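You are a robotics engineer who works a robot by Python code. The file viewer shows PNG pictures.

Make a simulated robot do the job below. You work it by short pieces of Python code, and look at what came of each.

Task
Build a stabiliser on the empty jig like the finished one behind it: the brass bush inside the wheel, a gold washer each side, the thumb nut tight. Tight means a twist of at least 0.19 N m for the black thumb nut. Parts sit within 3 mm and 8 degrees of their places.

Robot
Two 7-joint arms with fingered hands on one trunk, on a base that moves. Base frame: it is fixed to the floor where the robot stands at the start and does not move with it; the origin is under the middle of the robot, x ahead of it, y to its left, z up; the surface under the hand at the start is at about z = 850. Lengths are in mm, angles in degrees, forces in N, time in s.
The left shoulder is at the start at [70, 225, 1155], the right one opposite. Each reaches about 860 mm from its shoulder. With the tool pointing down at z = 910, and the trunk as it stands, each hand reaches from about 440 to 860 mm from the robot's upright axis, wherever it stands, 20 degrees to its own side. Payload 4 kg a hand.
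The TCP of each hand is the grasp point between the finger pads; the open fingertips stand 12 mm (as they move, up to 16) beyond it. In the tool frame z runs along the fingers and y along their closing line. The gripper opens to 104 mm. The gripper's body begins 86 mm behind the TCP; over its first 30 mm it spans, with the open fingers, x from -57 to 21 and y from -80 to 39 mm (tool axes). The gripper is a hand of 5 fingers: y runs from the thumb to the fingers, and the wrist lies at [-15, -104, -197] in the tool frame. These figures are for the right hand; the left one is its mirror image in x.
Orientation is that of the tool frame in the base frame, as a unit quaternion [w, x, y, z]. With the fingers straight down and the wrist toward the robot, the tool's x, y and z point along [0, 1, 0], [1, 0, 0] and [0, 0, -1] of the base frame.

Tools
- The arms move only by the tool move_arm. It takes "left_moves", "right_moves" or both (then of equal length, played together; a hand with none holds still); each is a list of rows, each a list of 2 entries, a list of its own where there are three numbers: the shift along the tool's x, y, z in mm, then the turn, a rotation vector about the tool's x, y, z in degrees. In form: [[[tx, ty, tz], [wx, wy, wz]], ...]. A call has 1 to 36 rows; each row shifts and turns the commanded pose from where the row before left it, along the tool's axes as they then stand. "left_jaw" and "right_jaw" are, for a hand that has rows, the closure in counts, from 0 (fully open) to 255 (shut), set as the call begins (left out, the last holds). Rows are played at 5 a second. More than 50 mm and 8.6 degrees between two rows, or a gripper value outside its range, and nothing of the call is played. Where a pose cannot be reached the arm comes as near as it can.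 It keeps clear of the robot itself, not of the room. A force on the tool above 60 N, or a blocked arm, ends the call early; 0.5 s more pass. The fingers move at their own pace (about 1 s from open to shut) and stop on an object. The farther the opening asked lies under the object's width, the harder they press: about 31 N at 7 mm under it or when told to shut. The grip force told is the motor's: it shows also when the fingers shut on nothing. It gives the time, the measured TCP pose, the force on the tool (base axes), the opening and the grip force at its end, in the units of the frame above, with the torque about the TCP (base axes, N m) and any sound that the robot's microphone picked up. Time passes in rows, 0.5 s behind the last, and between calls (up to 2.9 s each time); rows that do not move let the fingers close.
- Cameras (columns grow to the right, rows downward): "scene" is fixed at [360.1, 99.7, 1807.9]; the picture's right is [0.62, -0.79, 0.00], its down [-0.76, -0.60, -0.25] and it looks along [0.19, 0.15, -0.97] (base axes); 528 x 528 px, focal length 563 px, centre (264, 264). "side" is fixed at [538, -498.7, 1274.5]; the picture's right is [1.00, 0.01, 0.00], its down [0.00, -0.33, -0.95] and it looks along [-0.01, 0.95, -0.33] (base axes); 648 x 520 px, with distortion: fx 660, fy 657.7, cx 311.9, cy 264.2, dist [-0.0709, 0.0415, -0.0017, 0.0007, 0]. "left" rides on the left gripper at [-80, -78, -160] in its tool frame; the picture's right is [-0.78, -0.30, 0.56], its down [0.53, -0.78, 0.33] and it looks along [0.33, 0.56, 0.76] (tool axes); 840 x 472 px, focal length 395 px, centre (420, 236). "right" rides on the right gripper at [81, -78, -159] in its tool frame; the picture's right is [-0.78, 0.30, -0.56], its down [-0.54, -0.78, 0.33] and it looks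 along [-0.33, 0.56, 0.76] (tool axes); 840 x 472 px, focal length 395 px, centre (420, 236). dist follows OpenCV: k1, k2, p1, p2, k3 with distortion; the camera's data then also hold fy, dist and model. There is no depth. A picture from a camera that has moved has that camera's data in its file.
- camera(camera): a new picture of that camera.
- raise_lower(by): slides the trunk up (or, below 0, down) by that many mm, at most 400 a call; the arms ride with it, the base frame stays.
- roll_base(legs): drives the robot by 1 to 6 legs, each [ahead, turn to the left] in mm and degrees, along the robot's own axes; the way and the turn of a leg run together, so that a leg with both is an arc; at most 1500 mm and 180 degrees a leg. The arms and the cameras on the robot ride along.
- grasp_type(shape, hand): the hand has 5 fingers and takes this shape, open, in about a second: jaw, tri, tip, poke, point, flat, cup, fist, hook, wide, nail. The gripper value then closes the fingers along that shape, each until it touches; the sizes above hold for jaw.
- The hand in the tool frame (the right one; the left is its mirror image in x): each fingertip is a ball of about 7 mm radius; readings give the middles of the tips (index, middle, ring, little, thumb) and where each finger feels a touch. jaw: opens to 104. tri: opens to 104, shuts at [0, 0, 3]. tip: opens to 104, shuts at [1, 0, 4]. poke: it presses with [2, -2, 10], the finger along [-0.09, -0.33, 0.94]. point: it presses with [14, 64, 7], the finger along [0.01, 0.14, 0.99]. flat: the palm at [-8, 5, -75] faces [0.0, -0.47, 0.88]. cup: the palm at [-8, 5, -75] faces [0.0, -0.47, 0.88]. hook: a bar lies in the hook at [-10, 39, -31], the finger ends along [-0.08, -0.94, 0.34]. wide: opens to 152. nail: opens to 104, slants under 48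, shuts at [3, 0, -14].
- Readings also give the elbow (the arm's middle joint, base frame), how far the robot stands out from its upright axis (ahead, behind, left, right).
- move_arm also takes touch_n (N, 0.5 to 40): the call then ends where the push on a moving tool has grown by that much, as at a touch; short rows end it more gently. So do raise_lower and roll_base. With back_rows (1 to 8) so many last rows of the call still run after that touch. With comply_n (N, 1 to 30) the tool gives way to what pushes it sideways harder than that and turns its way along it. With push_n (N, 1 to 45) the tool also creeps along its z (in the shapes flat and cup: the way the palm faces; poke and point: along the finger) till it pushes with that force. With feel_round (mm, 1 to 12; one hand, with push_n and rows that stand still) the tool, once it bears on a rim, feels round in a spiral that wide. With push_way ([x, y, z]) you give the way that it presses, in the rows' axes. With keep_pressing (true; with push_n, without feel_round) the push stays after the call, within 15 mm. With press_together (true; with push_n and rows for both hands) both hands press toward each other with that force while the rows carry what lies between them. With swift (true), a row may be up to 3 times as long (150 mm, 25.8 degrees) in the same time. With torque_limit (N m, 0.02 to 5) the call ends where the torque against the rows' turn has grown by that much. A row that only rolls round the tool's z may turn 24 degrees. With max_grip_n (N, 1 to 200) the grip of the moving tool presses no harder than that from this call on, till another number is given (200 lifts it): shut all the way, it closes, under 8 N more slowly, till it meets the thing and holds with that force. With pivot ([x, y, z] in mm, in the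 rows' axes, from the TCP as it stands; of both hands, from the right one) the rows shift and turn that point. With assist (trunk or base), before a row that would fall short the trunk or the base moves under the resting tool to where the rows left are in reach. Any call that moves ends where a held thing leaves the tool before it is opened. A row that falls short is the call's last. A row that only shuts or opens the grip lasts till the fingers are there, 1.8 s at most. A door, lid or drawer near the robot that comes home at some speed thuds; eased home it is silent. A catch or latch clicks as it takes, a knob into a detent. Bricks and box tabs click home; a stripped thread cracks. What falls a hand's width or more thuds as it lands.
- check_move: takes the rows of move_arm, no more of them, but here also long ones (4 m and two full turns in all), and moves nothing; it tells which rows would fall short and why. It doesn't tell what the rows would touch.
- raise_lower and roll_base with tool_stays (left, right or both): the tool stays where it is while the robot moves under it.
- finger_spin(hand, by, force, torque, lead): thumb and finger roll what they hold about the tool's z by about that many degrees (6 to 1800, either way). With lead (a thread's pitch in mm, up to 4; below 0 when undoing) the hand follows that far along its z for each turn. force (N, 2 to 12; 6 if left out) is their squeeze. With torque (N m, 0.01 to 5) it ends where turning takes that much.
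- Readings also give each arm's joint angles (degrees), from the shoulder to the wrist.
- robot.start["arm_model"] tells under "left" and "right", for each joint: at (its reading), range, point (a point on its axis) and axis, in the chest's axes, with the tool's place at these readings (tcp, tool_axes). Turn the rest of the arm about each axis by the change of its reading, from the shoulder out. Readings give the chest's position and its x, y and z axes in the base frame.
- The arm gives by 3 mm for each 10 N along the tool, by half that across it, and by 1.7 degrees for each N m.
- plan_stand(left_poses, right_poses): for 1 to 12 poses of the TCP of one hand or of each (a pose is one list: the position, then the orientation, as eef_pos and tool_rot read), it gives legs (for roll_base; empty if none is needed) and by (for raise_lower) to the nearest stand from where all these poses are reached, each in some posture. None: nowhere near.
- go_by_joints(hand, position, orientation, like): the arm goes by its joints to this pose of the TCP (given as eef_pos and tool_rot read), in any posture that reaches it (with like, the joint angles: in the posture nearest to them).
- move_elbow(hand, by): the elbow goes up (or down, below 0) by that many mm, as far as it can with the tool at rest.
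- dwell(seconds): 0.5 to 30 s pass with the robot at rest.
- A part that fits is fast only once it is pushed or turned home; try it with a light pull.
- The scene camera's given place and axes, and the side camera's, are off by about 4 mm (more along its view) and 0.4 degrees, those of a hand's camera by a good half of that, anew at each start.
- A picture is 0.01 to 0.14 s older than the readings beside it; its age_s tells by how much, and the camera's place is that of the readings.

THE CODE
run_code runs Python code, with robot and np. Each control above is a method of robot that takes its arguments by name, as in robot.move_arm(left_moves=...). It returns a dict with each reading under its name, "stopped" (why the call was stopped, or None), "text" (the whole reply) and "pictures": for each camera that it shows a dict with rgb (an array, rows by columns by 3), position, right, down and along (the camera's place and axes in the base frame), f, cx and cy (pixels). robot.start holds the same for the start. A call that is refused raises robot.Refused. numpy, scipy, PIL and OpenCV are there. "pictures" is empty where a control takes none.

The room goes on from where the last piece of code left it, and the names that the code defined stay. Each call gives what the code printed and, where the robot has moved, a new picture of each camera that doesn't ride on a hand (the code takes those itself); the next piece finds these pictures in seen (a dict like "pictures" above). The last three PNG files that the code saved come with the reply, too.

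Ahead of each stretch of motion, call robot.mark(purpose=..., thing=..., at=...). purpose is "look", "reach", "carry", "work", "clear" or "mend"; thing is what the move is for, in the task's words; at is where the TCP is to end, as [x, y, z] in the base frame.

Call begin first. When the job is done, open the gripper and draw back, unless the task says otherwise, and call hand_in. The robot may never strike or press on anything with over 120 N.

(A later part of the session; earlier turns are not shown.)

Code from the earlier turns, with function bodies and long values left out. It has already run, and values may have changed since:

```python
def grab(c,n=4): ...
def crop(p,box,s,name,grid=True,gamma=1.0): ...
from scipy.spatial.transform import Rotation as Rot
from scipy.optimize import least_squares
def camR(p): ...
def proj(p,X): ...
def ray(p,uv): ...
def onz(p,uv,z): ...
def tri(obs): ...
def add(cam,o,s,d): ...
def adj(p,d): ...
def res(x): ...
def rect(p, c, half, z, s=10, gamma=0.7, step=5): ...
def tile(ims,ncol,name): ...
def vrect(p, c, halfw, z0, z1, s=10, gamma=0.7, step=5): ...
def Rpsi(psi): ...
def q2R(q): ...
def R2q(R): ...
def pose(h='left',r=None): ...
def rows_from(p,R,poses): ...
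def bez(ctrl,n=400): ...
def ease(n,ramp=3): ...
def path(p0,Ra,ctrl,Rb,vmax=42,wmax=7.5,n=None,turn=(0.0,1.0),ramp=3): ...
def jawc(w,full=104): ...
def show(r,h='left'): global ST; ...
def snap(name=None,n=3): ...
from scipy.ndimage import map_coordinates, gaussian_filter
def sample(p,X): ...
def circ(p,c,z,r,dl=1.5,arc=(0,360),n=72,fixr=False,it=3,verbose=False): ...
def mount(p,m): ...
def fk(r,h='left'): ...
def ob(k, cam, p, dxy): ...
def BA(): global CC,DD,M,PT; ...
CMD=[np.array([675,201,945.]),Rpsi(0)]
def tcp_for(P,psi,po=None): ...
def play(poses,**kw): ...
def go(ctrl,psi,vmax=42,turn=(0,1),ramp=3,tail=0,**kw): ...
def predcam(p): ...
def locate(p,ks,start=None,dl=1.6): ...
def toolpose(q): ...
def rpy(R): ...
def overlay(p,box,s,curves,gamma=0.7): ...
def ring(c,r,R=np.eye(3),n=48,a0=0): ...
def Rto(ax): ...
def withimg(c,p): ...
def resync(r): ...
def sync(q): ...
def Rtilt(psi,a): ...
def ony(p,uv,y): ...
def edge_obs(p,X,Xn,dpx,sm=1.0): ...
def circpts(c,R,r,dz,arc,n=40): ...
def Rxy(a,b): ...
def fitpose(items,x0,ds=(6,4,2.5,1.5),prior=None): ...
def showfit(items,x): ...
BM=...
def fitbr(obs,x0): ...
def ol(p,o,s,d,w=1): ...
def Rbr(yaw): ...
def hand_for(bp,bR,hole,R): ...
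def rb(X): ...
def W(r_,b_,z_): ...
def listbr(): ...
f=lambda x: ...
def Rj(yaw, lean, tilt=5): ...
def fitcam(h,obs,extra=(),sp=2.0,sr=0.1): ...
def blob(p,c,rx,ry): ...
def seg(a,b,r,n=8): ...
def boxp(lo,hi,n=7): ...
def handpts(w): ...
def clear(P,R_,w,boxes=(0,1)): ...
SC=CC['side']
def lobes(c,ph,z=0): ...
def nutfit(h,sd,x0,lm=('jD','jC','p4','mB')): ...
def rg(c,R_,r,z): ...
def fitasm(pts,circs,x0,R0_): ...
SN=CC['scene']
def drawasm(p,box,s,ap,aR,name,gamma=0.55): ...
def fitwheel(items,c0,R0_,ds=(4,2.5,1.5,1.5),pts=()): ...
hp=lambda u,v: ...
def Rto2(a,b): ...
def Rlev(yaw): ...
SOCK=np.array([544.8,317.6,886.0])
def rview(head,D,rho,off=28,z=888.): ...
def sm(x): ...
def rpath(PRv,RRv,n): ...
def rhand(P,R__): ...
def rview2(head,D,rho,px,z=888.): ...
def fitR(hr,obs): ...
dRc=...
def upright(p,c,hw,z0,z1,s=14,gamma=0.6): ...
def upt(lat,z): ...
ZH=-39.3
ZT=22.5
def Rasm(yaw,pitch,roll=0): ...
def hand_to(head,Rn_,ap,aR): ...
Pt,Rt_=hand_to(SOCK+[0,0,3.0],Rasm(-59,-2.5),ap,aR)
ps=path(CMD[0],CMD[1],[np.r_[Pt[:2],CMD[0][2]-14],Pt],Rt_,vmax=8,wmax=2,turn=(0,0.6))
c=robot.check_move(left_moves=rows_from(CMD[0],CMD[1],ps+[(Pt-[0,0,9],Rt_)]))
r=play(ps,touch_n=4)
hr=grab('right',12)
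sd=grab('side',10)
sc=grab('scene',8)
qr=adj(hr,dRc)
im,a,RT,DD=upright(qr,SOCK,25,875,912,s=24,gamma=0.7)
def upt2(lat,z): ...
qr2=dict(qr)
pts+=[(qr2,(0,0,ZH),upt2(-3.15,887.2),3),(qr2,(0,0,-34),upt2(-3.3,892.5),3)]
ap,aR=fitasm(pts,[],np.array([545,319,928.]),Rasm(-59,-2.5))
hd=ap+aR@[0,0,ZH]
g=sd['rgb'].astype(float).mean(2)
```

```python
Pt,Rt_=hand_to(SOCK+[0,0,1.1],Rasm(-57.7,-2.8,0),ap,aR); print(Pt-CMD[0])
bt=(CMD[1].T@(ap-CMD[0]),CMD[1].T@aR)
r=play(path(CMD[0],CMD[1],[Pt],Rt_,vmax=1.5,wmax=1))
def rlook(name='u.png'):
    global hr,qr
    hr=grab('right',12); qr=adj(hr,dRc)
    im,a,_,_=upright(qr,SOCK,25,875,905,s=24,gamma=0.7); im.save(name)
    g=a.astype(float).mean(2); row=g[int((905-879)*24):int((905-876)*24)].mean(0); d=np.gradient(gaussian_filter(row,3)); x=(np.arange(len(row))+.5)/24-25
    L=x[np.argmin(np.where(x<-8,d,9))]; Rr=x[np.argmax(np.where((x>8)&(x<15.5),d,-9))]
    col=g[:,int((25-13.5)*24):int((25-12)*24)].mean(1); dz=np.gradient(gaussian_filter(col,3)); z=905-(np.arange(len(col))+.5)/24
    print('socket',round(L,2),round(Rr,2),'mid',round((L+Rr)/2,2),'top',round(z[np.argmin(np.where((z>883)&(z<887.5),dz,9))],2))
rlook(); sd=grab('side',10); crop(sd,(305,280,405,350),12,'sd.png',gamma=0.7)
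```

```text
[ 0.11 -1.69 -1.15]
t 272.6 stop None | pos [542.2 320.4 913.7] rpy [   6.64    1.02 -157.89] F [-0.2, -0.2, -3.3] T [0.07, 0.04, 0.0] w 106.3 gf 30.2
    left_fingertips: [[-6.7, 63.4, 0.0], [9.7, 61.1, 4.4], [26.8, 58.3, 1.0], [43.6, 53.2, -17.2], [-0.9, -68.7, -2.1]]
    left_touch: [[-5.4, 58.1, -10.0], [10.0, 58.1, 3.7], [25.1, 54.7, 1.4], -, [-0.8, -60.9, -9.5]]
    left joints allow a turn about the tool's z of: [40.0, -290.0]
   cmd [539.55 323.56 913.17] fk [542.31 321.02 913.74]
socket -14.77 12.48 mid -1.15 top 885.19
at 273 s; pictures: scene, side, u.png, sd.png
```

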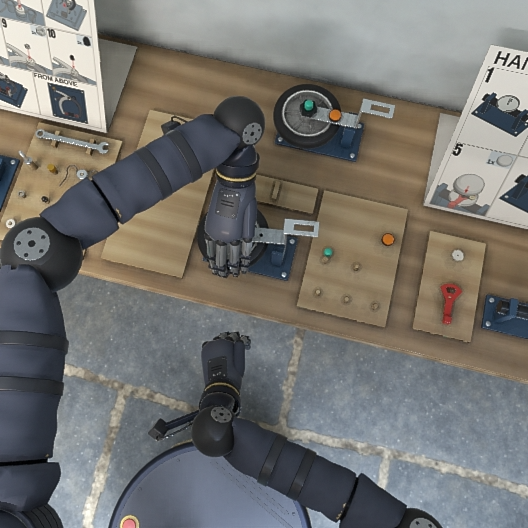

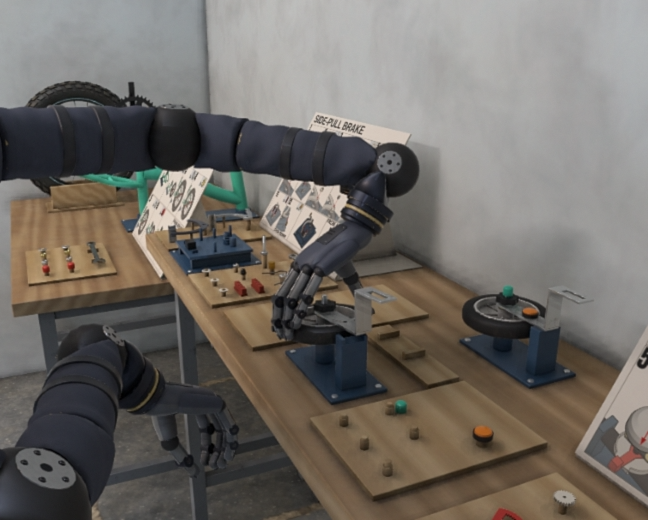

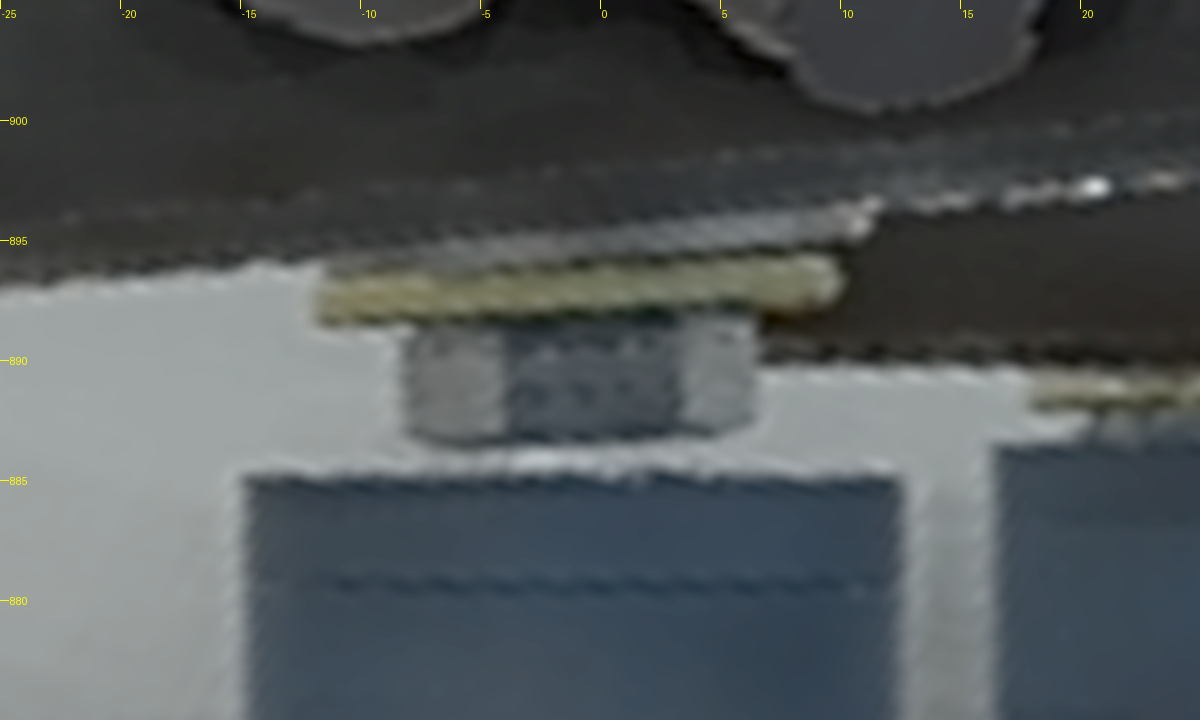

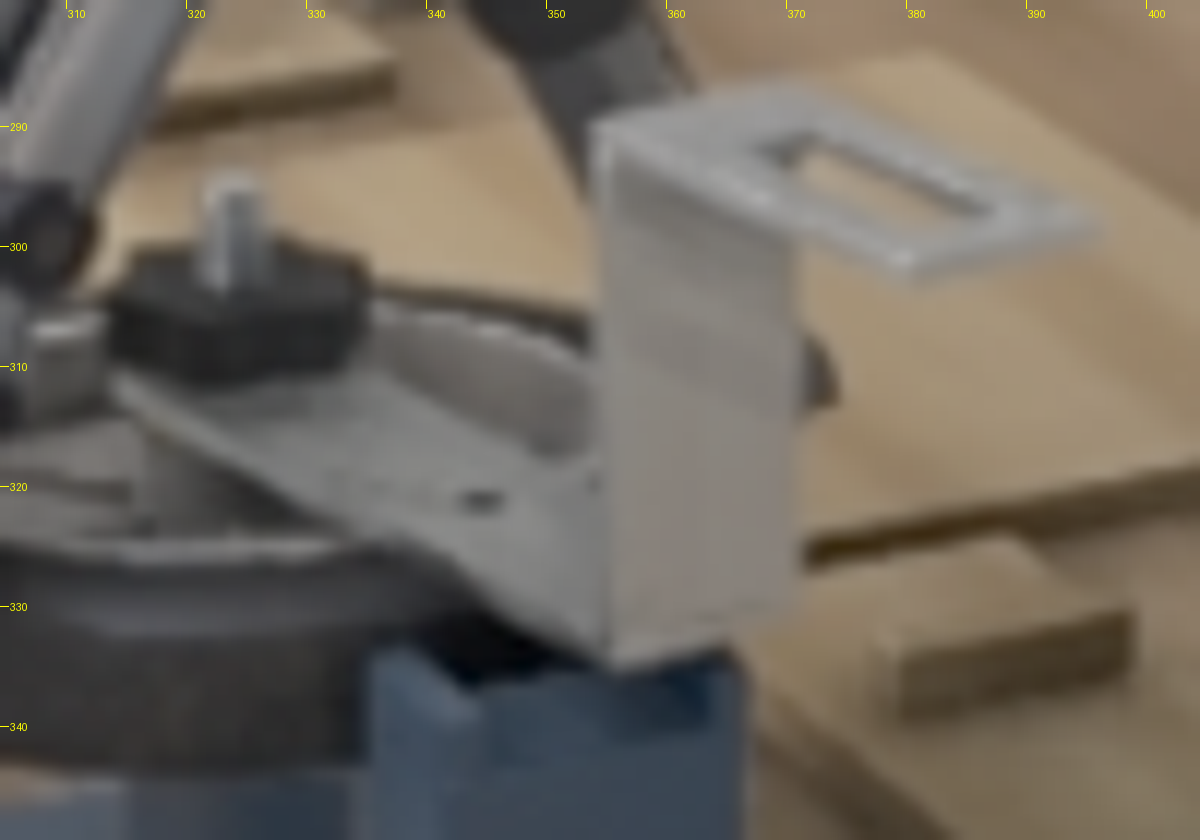

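```python
sc=grab('scene',8)
SS=withimg(SC,sd); SNs=withimg(SN,sc)
def linefit(items,ap,aR,pts,ds=(1.6,1.2,1.2)):
    x=np.r_[ap,0,0,0]; RRf=lambda y: Rot.from_rotvec(np.radians(y[3:])).as_matrix()@aR
    def P(y,a,b,n=14): t=np.linspace(0.12,0.88,n)[:,None]; return y[:3]+(np.array(a)*(1-t)+np.array(b)*t)@RRf(y).T
    for d in ds:
        ob=[edge_obs(p,P(x,a,b),P(x,a,b),d) for p,a,b,w in items]
        def f(y):
            o=[w*ok*((proj(p,P(y,a,b))-e)*nr).sum(1) for (p,a,b,w),(e,nr,ok) in zip(items,ob)]
            o+=[(proj(p,y[:3]+RRf(y)@np.array(BM[X] if isinstance(X,str) else X))-uv)*w for p,X,uv,w in pts]
            return np.concatenate(o)
        s=least_squares(f,x,loss='cauchy',f_scale=0.4); x=s.x
    R_=RRf(x); print('hole',x[:3],'ZYX',Rot.from_matrix(R_).as_euler('ZYX',degrees=True),[round(float(np.mean(s.fun[14*i:14*i+14])),2) for i in range(len(items))],np.round(s.fun[14*len(items):],1)); return x[:3],R_
SS4=dict(SS); SS4['cx']=SS['cx']+0.4
w_=11.65
def bracket_lines(SS4,SNs): return [(SS4,(90,w_,-3),(90,w_,40),1),(SS4,(90,-w_,-3),(90,w_,-3),1),(SS4,(87.1,-w_,56),(87.1,w_,56),1),(SS4,(110,w_,56),(139.7,w_,56),1),(SS4,(115,-w_,53),(139.7,-w_,53),1),(SS4,(5,-w_,-3),(85,-w_,-3),1),
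   (SS4,(0,-4*0.845,12),(0,-4*.845,21),0),(SNs,(87.1,w_,56),(139.7,w_,56),1),(SNs,(87.1,-w_,56),(139.7,-w_,56),1),(SNs,(139.7,-w_,56),(139.7,w_,56),1),(SNs,(45,w_,0),(84,w_,0),1),(SNs,(45,-w_,0),(84,-w_,0),1)]
qr2=dict(qr); qr2['position']=qr['position']+1.15*RT+np.array([0,0,0.8])
pts=[(SS4,(0,0,ZT),np.array([305+236/12,280+186/12]),3),(SS4,(0,0,11.5),np.array([305+238/12,280+274/12]),3),(SS4,'S',np.array([305+482/12,280+500/12]),3),
     (qr2,(0,0,ZH),upt2(-0.78,886.7),6),(qr2,(0,0,-34),upt2(-1.0,891.9),6)]
ap,aR=linefit(bracket_lines(SS4,SNs),CMD[0]+CMD[1]@bt[0]+[0.6,0,0],CMD[1]@bt[1],pts)
hd=ap+aR@[0,0,ZH]; print('head',hd,hd-SOCK,'top',ap+aR@[0,0,ZT],'lF',ap+aR@BM['lF'])
```

```text
hole [544.86 319.03 926.67] ZYX [-57.73  -2.76   0.94] [0.03, -0.49, 0.12, -0.19, 0.0, -0.12, 0.0, 0.0, 0.07, 0.11, 0.31, -0.31] [-0.3 -2.5  0.1 -1.5  0.2 -1.8 -0.7  0.2  0.1 -0.2]
head [546.41 317.78 887.42] [1.61 0.18 1.42] top [543.97 319.75 949.14] lF [583.18 236.73 927.81]
at 273 s; pictures: none, as the robot has not moved
```

```python
p0=CMD[0].copy()
r=play([(p0+[-1.15,0,-z],CMD[1]) for z in (0.2,0.6,1.4,2.2,3.0,3.7)]+[(p0+[-1.15,0,-3.7],CMD[1])]*2,touch_n=3.5)
rlook(); sd=grab('side',10); crop(sd,(305,280,405,350),12,'sd.png',gamma=0.7)
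```

```text
t 274.3 stop stopped in row 6 (left hand): the force on the tool changed by as much as was asked; the commanded pose now lies on the row's line, as far along as the tool got | pos [540.6 321.3 910.5] rpy [   6.64    1.02 -157.89] F [0.1, 0.2, -2.1] T [0.05, 0.01, -0.01] w 106.3 gf 29.6
    left_fingertips: [[-6.7, 63.4, 0.0], [9.7, 61.1, 4.4], [26.8, 58.3, 1.0], [43.6, 53.2, -17.2], [-0.9, -68.7, -2.1]]
    left_touch: [[-6.0, 58.1, -9.5], [9.9, 57.9, 3.8], [25.3, 55.2, 0.4], -, [-0.8, -61.9, -9.0]]
    left joints allow a turn about the tool's z of: [40.0, -290.0]
    stopped in row 6 (left hand): the force on the tool changed by as much as was asked; the commanded pose now lies on the row's line, as far along as the tool got
   cmd [538.4  323.56 909.47] fk [540.97 320.8  911.81]
socket -14.81 12.44 mid -1.19 top 885.19
at 274 s; pictures: scene, side, u.png, sd.png
```

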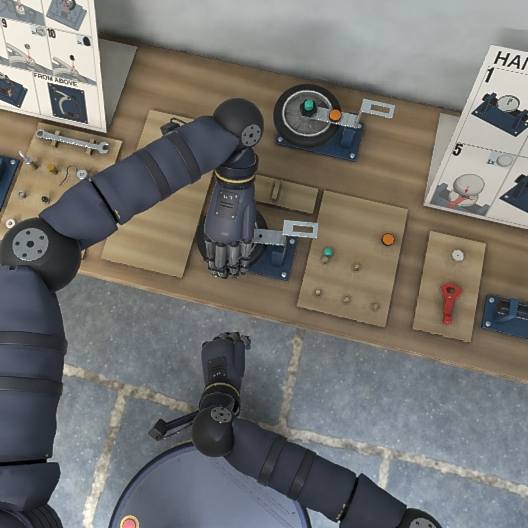

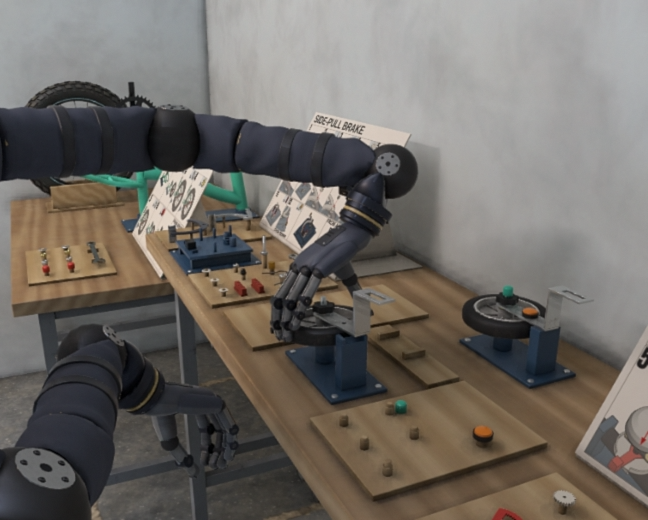

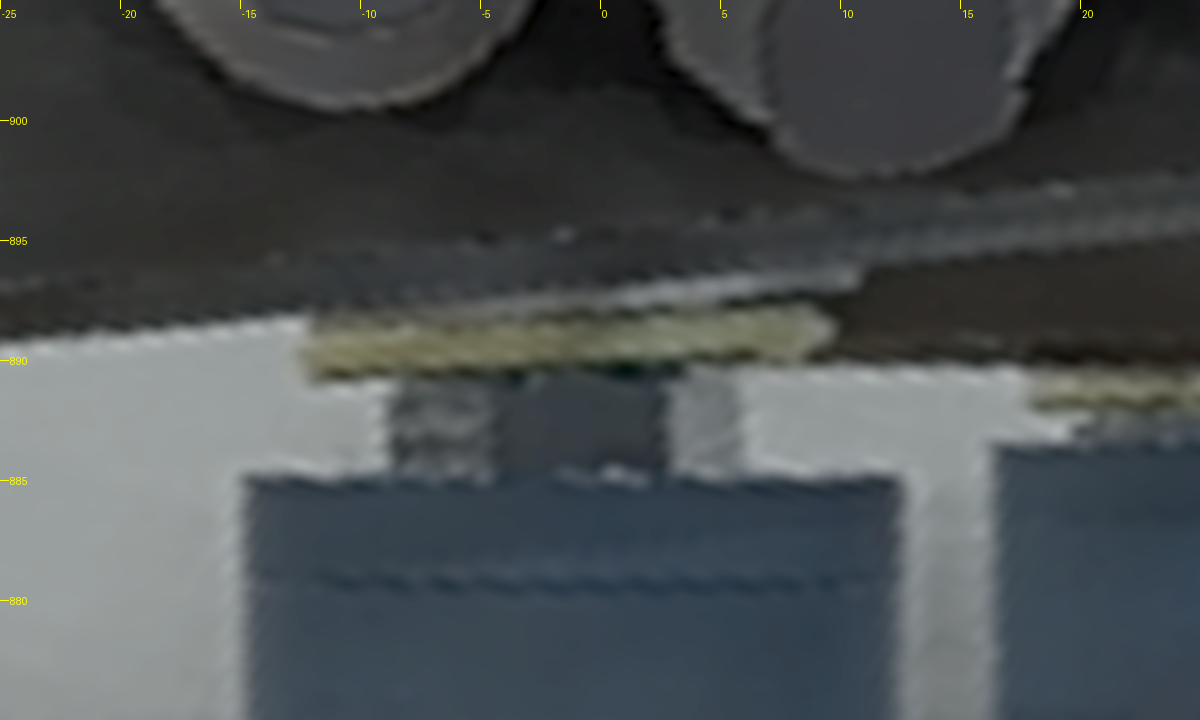

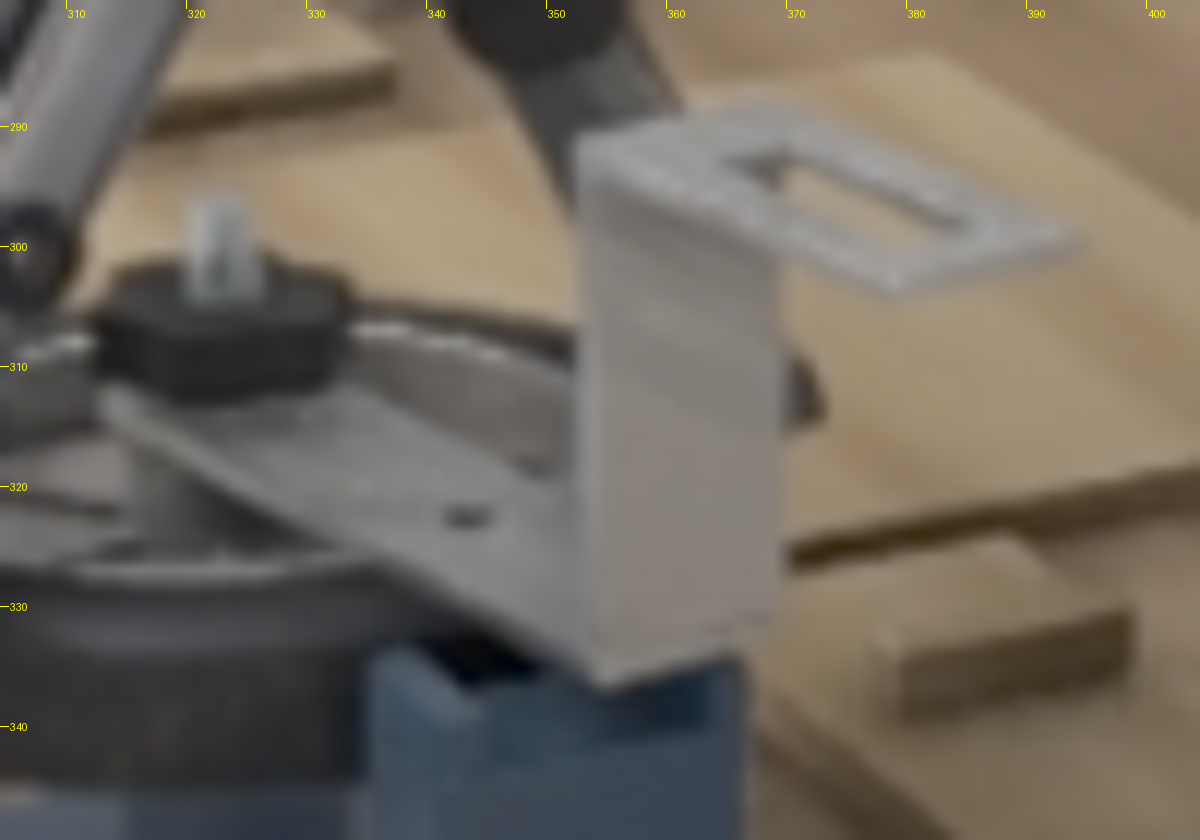

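```python
CMD[0]=p0+[-1.15,0,-3.1]; p0=CMD[0].copy()
r=play([(p0+[0.35,-0.1,-z],CMD[1]) for z in (0.4,1.0,1.6)]+[(p0+[0.35,-0.1,-1.6],CMD[1])]*3)
rlook(); sd=grab('side',10); crop(sd,(305,280,405,350),12,'sd.png',gamma=0.7)
```

```text
t 275.6 stop None | pos [540.5 321.2 910.2] rpy [   6.58    1.12 -157.95] F [2.6, 1.1, 0.3] T [0.06, -0.01, 0.02] w 106.3 gf 30.5
    left_mean force: [1.7, 0.83, 0.02]
    left_fingertips: [[-6.7, 63.4, 0.0], [9.7, 61.1, 4.4], [26.8, 58.3, 1.0], [43.6, 53.2, -17.2], [-0.9, -68.7, -2.1]]
    left_touch: [[-6.0, 57.0, -9.9], [9.7, 58.5, 4.3], [24.5, 54.7, 1.2], -, [-1.0, -61.3, -9.1]]
    left joints allow a turn about the tool's z of: [40.0, -290.0]
   cmd [538.75 323.46 908.47] fk [540.62 320.65 910.81]
socket -14.77 12.44 mid -1.17 top 885.23
at 276 s; pictures: scene, side, u.png, sd.png
```

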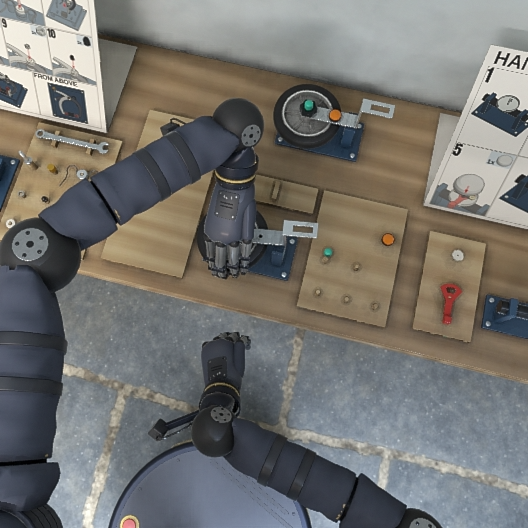

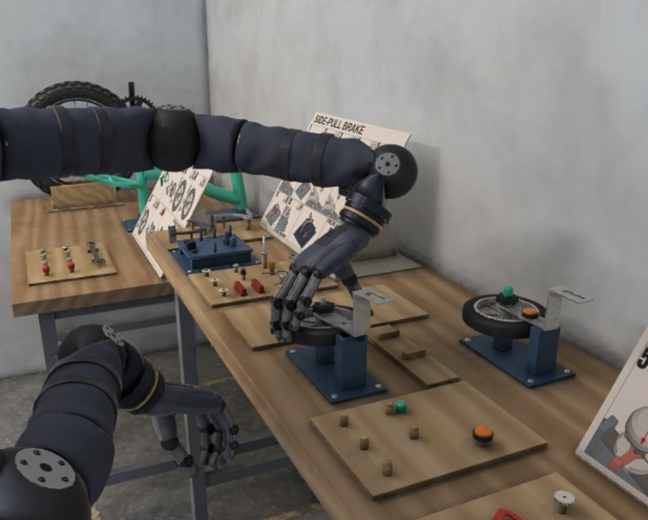

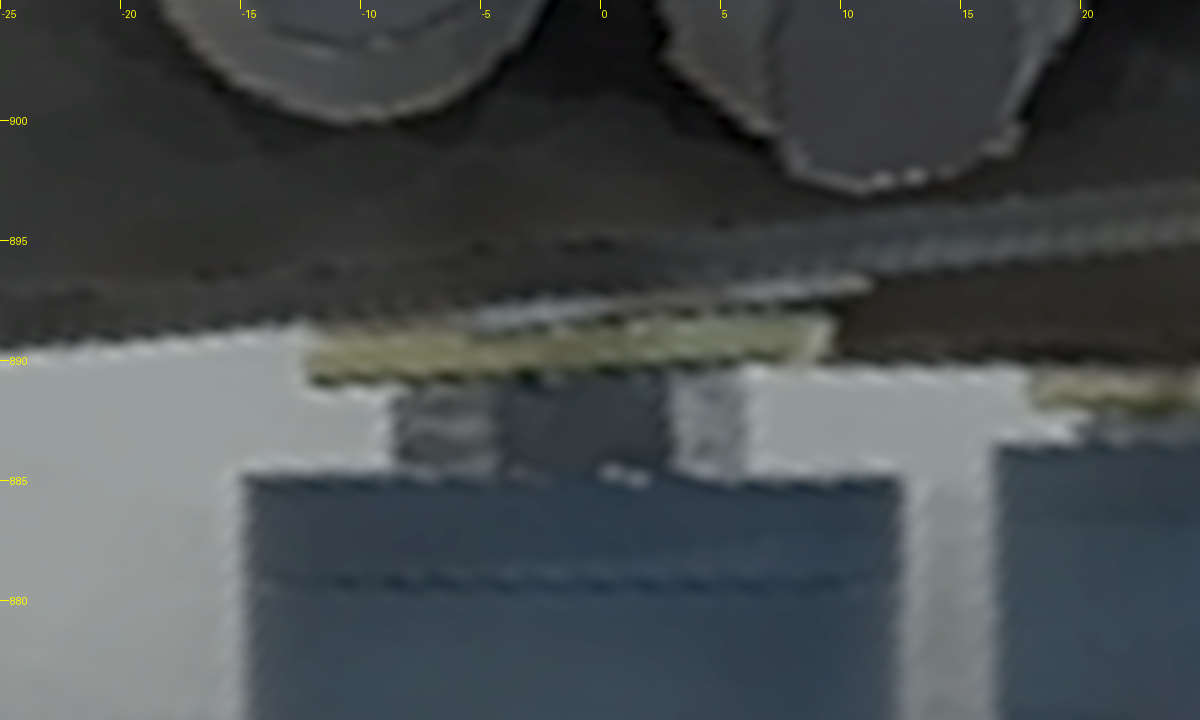

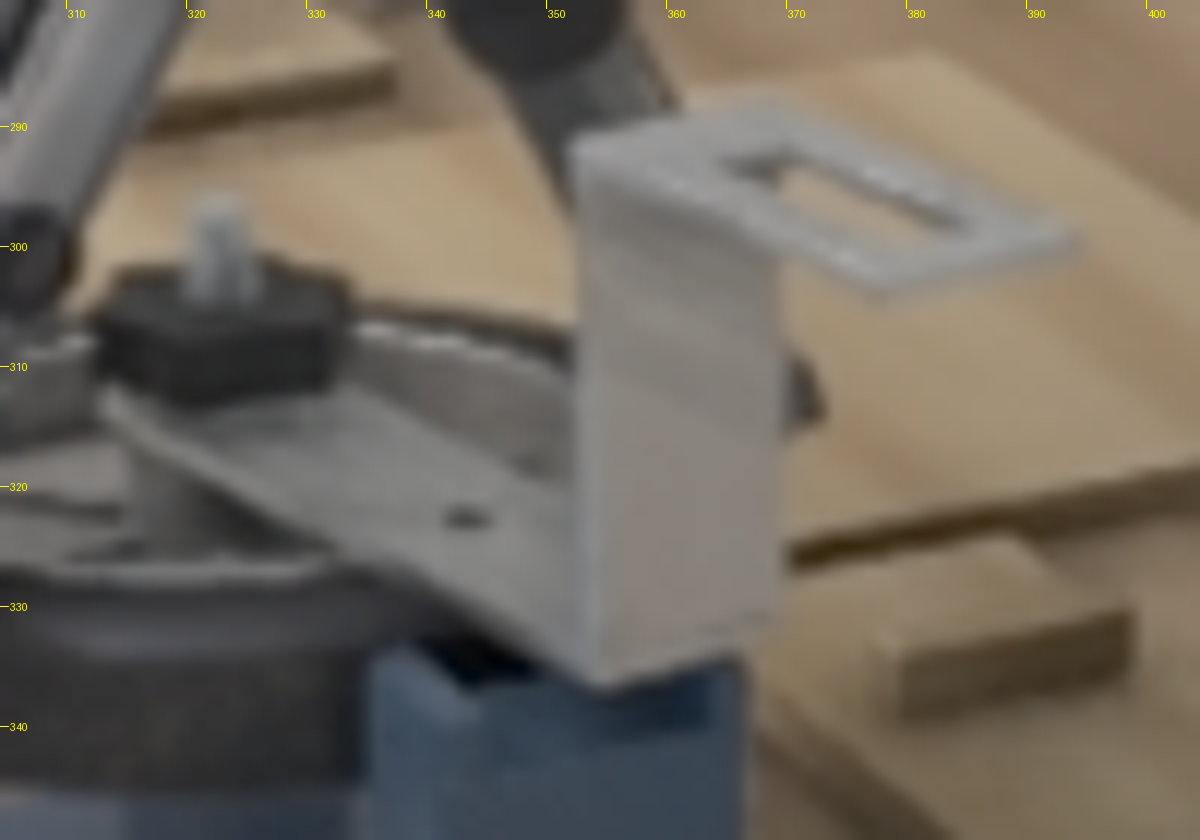

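```python
p0=CMD[0].copy(); dv=np.array([0.93,0.37,0])
r=play([(p0+0.5*dv,CMD[1]),(p0+0.9*dv-[0,0,0.1],CMD[1]),(p0+1.0*dv-[0,0,0.3],CMD[1])]+[(p0+1.0*dv-[0,0,0.3],CMD[1])]*3)
rlook(); sd=grab('side',10); crop(sd,(305,280,405,350),12,'sd.png',gamma=0.7)
```

```text
t 276.9 stop None | pos [541.3 320.6 909.7] rpy [   6.74    1.08 -157.89] F [-0.5, -0.4, -1.8] T [0.05, 0.04, 0.0] w 106.0 gf 30.5
    left_mean force: [-0.44, -0.08, -2.29]
    left_fingertips: [[-6.8, 62.8, 1.3], [9.7, 61.1, 4.4], [26.8, 58.3, 1.0], [43.6, 53.2, -17.2], [-0.9, -68.7, -2.1]]
    left_touch: [[-7.7, 57.2, -10.2], [10.1, 58.7, 4.4], [25.3, 55.2, 0.9], -, [-1.0, -61.9, -8.3]]
    left joints allow a turn about the tool's z of: [40.0, -290.0]
   cmd [539.68 323.83 908.17] fk [542.16 321.05 910.35]
socket -14.81 12.35 mid -1.23 top 885.23
at 277 s; pictures: scene, side, u.png, sd.png
```

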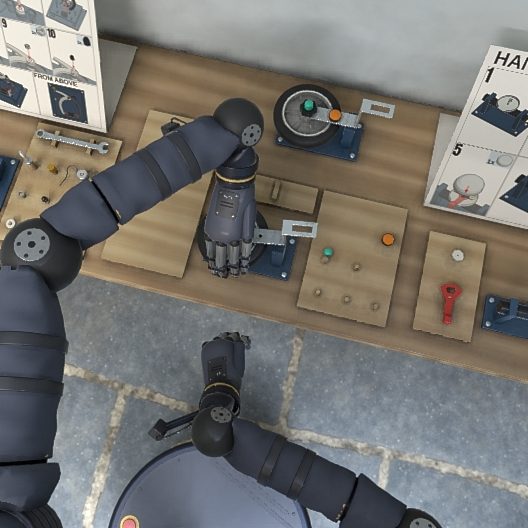

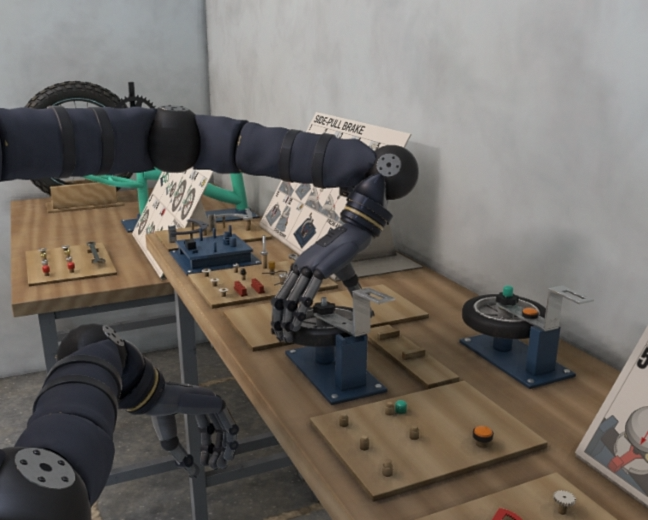

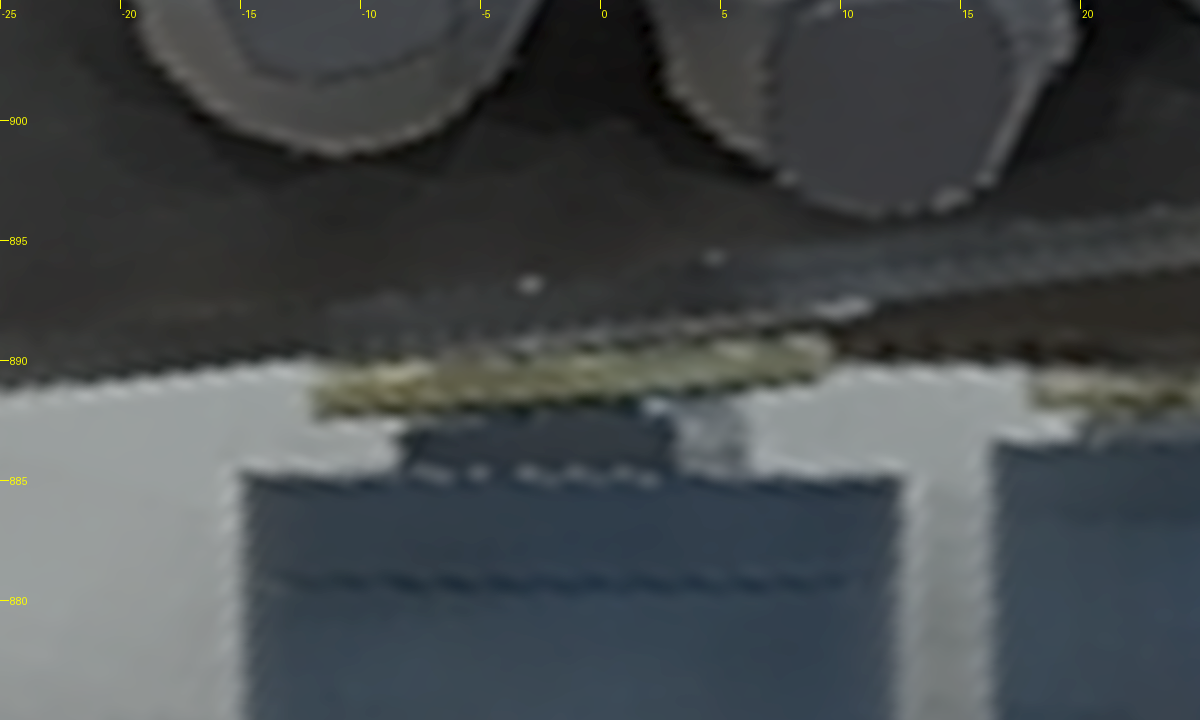

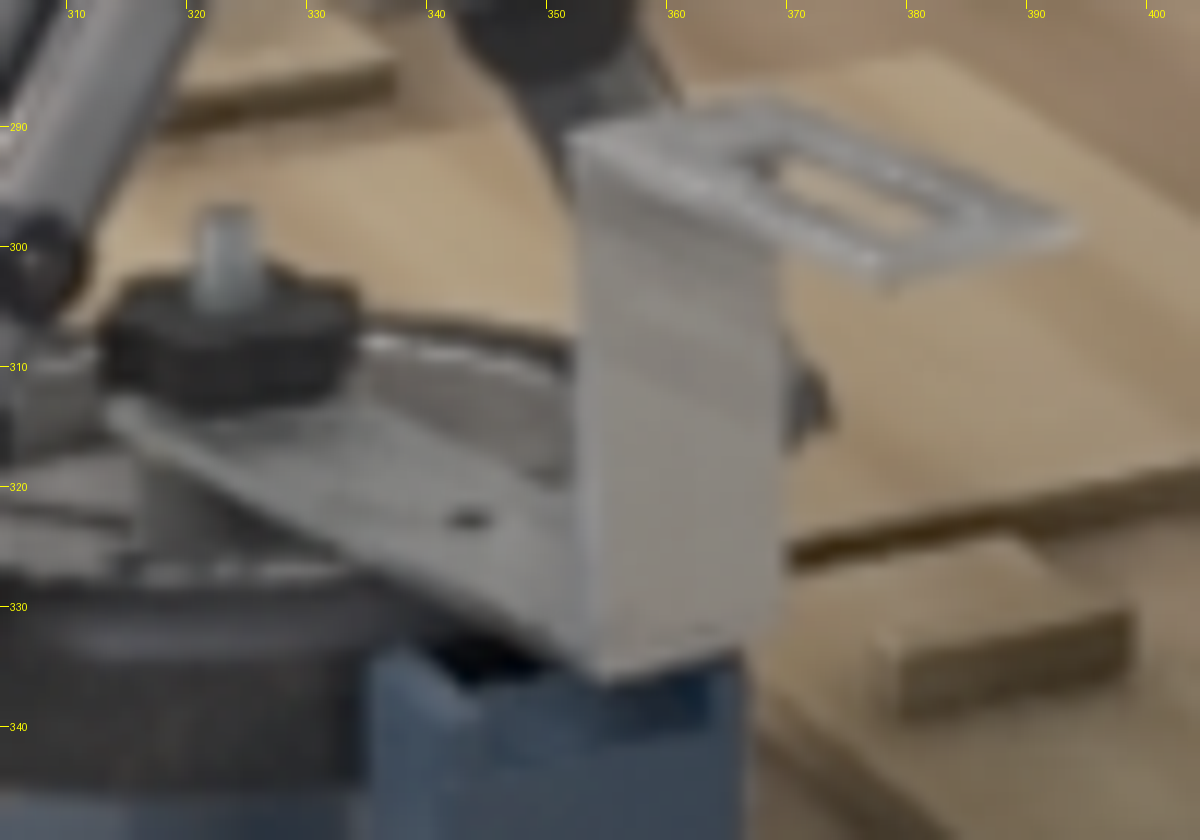

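```python
p0,Ra0=CMD[0].copy(),CMD[1].copy()
hT=bt[0]+bt[1]@np.array([0,0,ZH]); piv=p0+Ra0@hT; print(piv)
ps=[(piv+Rbr(-a)@(p0-piv),Rbr(-a)@Ra0) for a in (1,2.8,4.8,6.6,7.8,8.2)]
r=play(ps+[ps[-1]]*2)
rlook(); sd=grab('side',10); crop(sd,(305,280,405,350),12,'sd.png',gamma=0.6); sc=grab('scene',8); crop(sc,(245,215,330,275),14,'sc.png',gamma=0.8)
```

```text
[544.93 317.87 882.1 ]
t 278.6 stop None | pos [542.8 321.1 909.1] rpy [   6.63    0.83 -166.12] F [0.0, -0.5, -2.0] T [0.04, -0.01, 0.0] w 106.0 gf 30.2
    left_mean force: [-0.44, 0.56, -2.35]
    left_fingertips: [[-6.8, 62.8, 1.3], [9.7, 61.1, 4.4], [26.8, 58.3, 1.0], [43.6, 53.2, -17.2], [-0.9, -68.7, -2.1]]
    left_touch: [[-6.5, 57.3, -9.0], [9.8, 57.7, 3.8], [25.1, 55.5, 1.2], -, [-1.2, -62.1, -7.8]]
    left joints allow a turn about the tool's z of: [30.0, -300.0]
   cmd [540.58 324.51 908.17] fk [542.97 321.64 910.57]
socket -14.77 12.44 mid -1.17 top 885.19
at 279 s; pictures: scene, side, u.png, sd.png, sc.png
```

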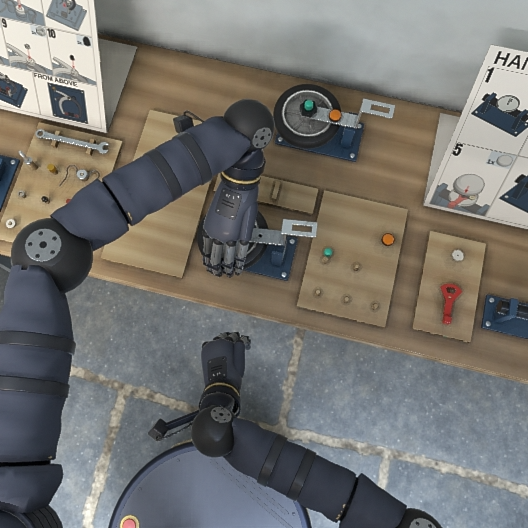

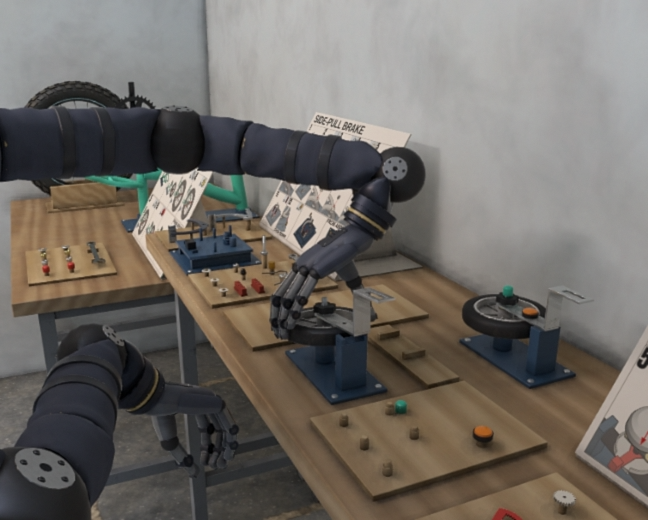

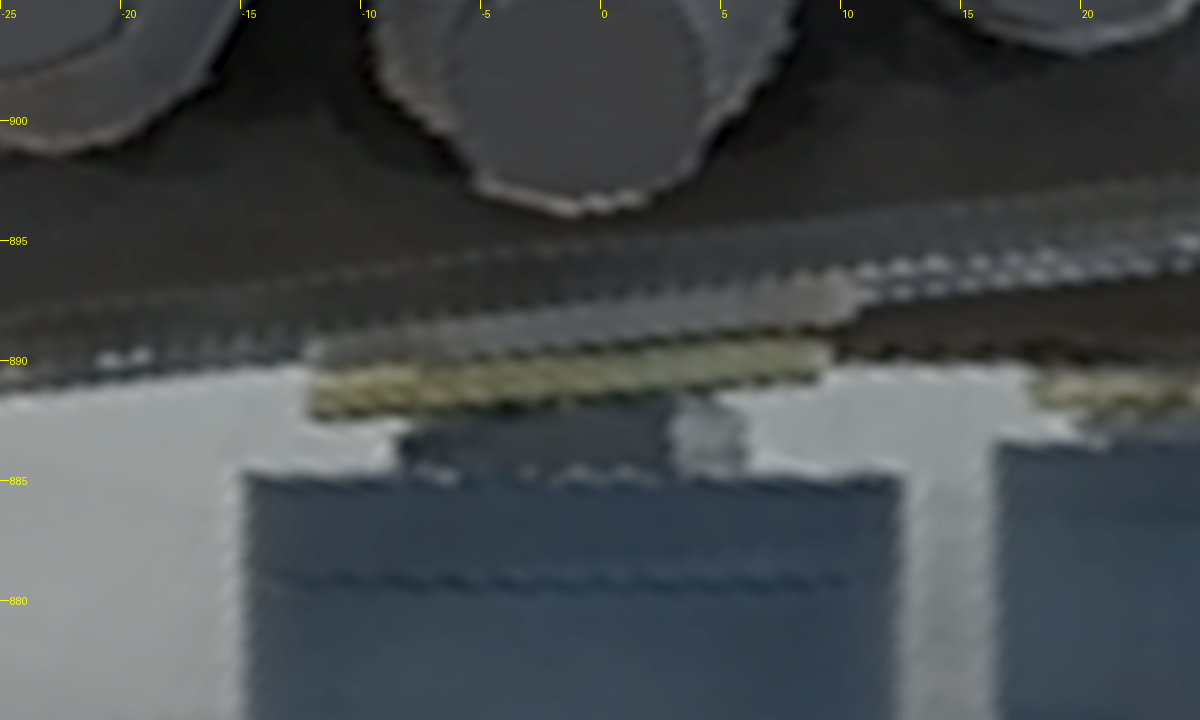

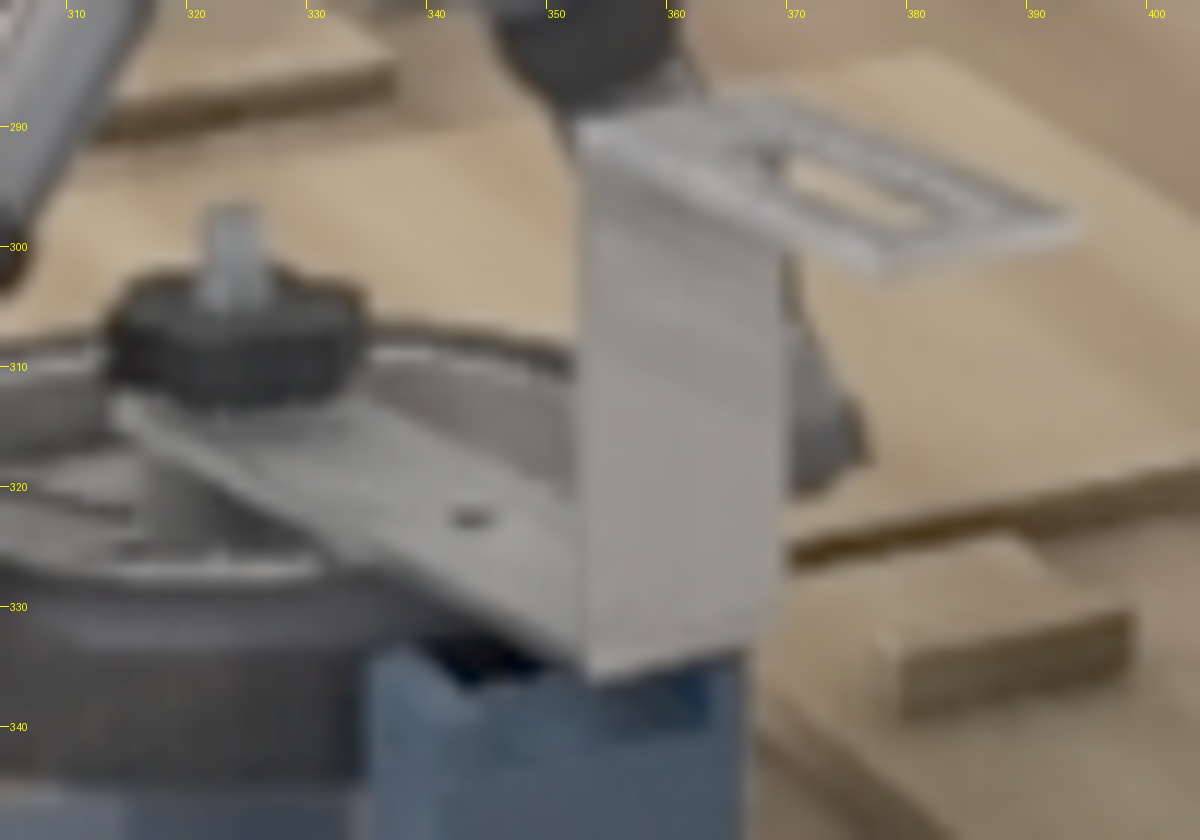

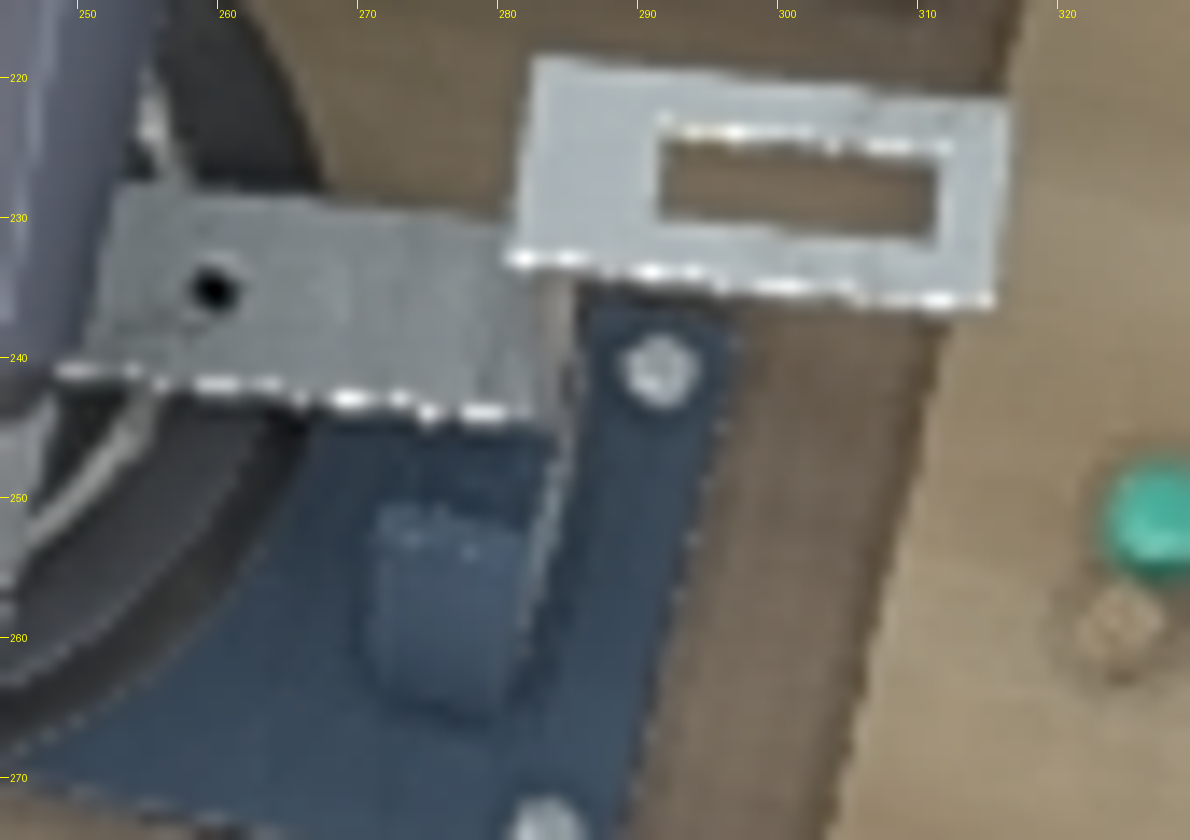

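```python
p0=CMD[0].copy()
r=play([(p0+[0.1,-0.15,-z],CMD[1]) for z in (0.8,1.7,2.4,2.8)]+[(p0+[0.1,-0.15,-2.8],CMD[1])]*3)
rlook(); sd=grab('side',10); crop(sd,(305,280,405,350),12,'sd.png',gamma=0.6)
im,a,_,_=upright(qr,SOCK+45*RT,65,875,945,s=9,gamma=0.6); im.save('u2.png')
```

```text
t 280.1 stop None | pos [543.5 322.  908.4] rpy [   6.57    0.91 -166.03] F [-1.3, 0.8, 0.4] T [0.03, 0.02, -0.04] w 106.0 gf 30.4
    left_mean force: [-0.41, 1.18, -0.4]
    left_fingertips: [[-7.0, 63.4, -0.3], [9.7, 61.1, 4.4], [26.8, 58.3, 1.0], [43.6, 53.2, -17.2], [-0.9, -68.7, -2.1]]
    left_touch: [[-6.7, 57.7, -9.5], [10.5, 58.4, 3.7], [25.1, 55.9, 2.0], -, [-1.2, -62.2, -8.1]]
    left joints allow a turn about the tool's z of: [30.0, -300.0]
   cmd [540.68 324.36 905.37] fk [542.7  320.4  909.12]
socket -14.85 12.44 mid -1.21 top 885.27
at 280 s; pictures: scene, side, u.png, sd.png, u2.png
```

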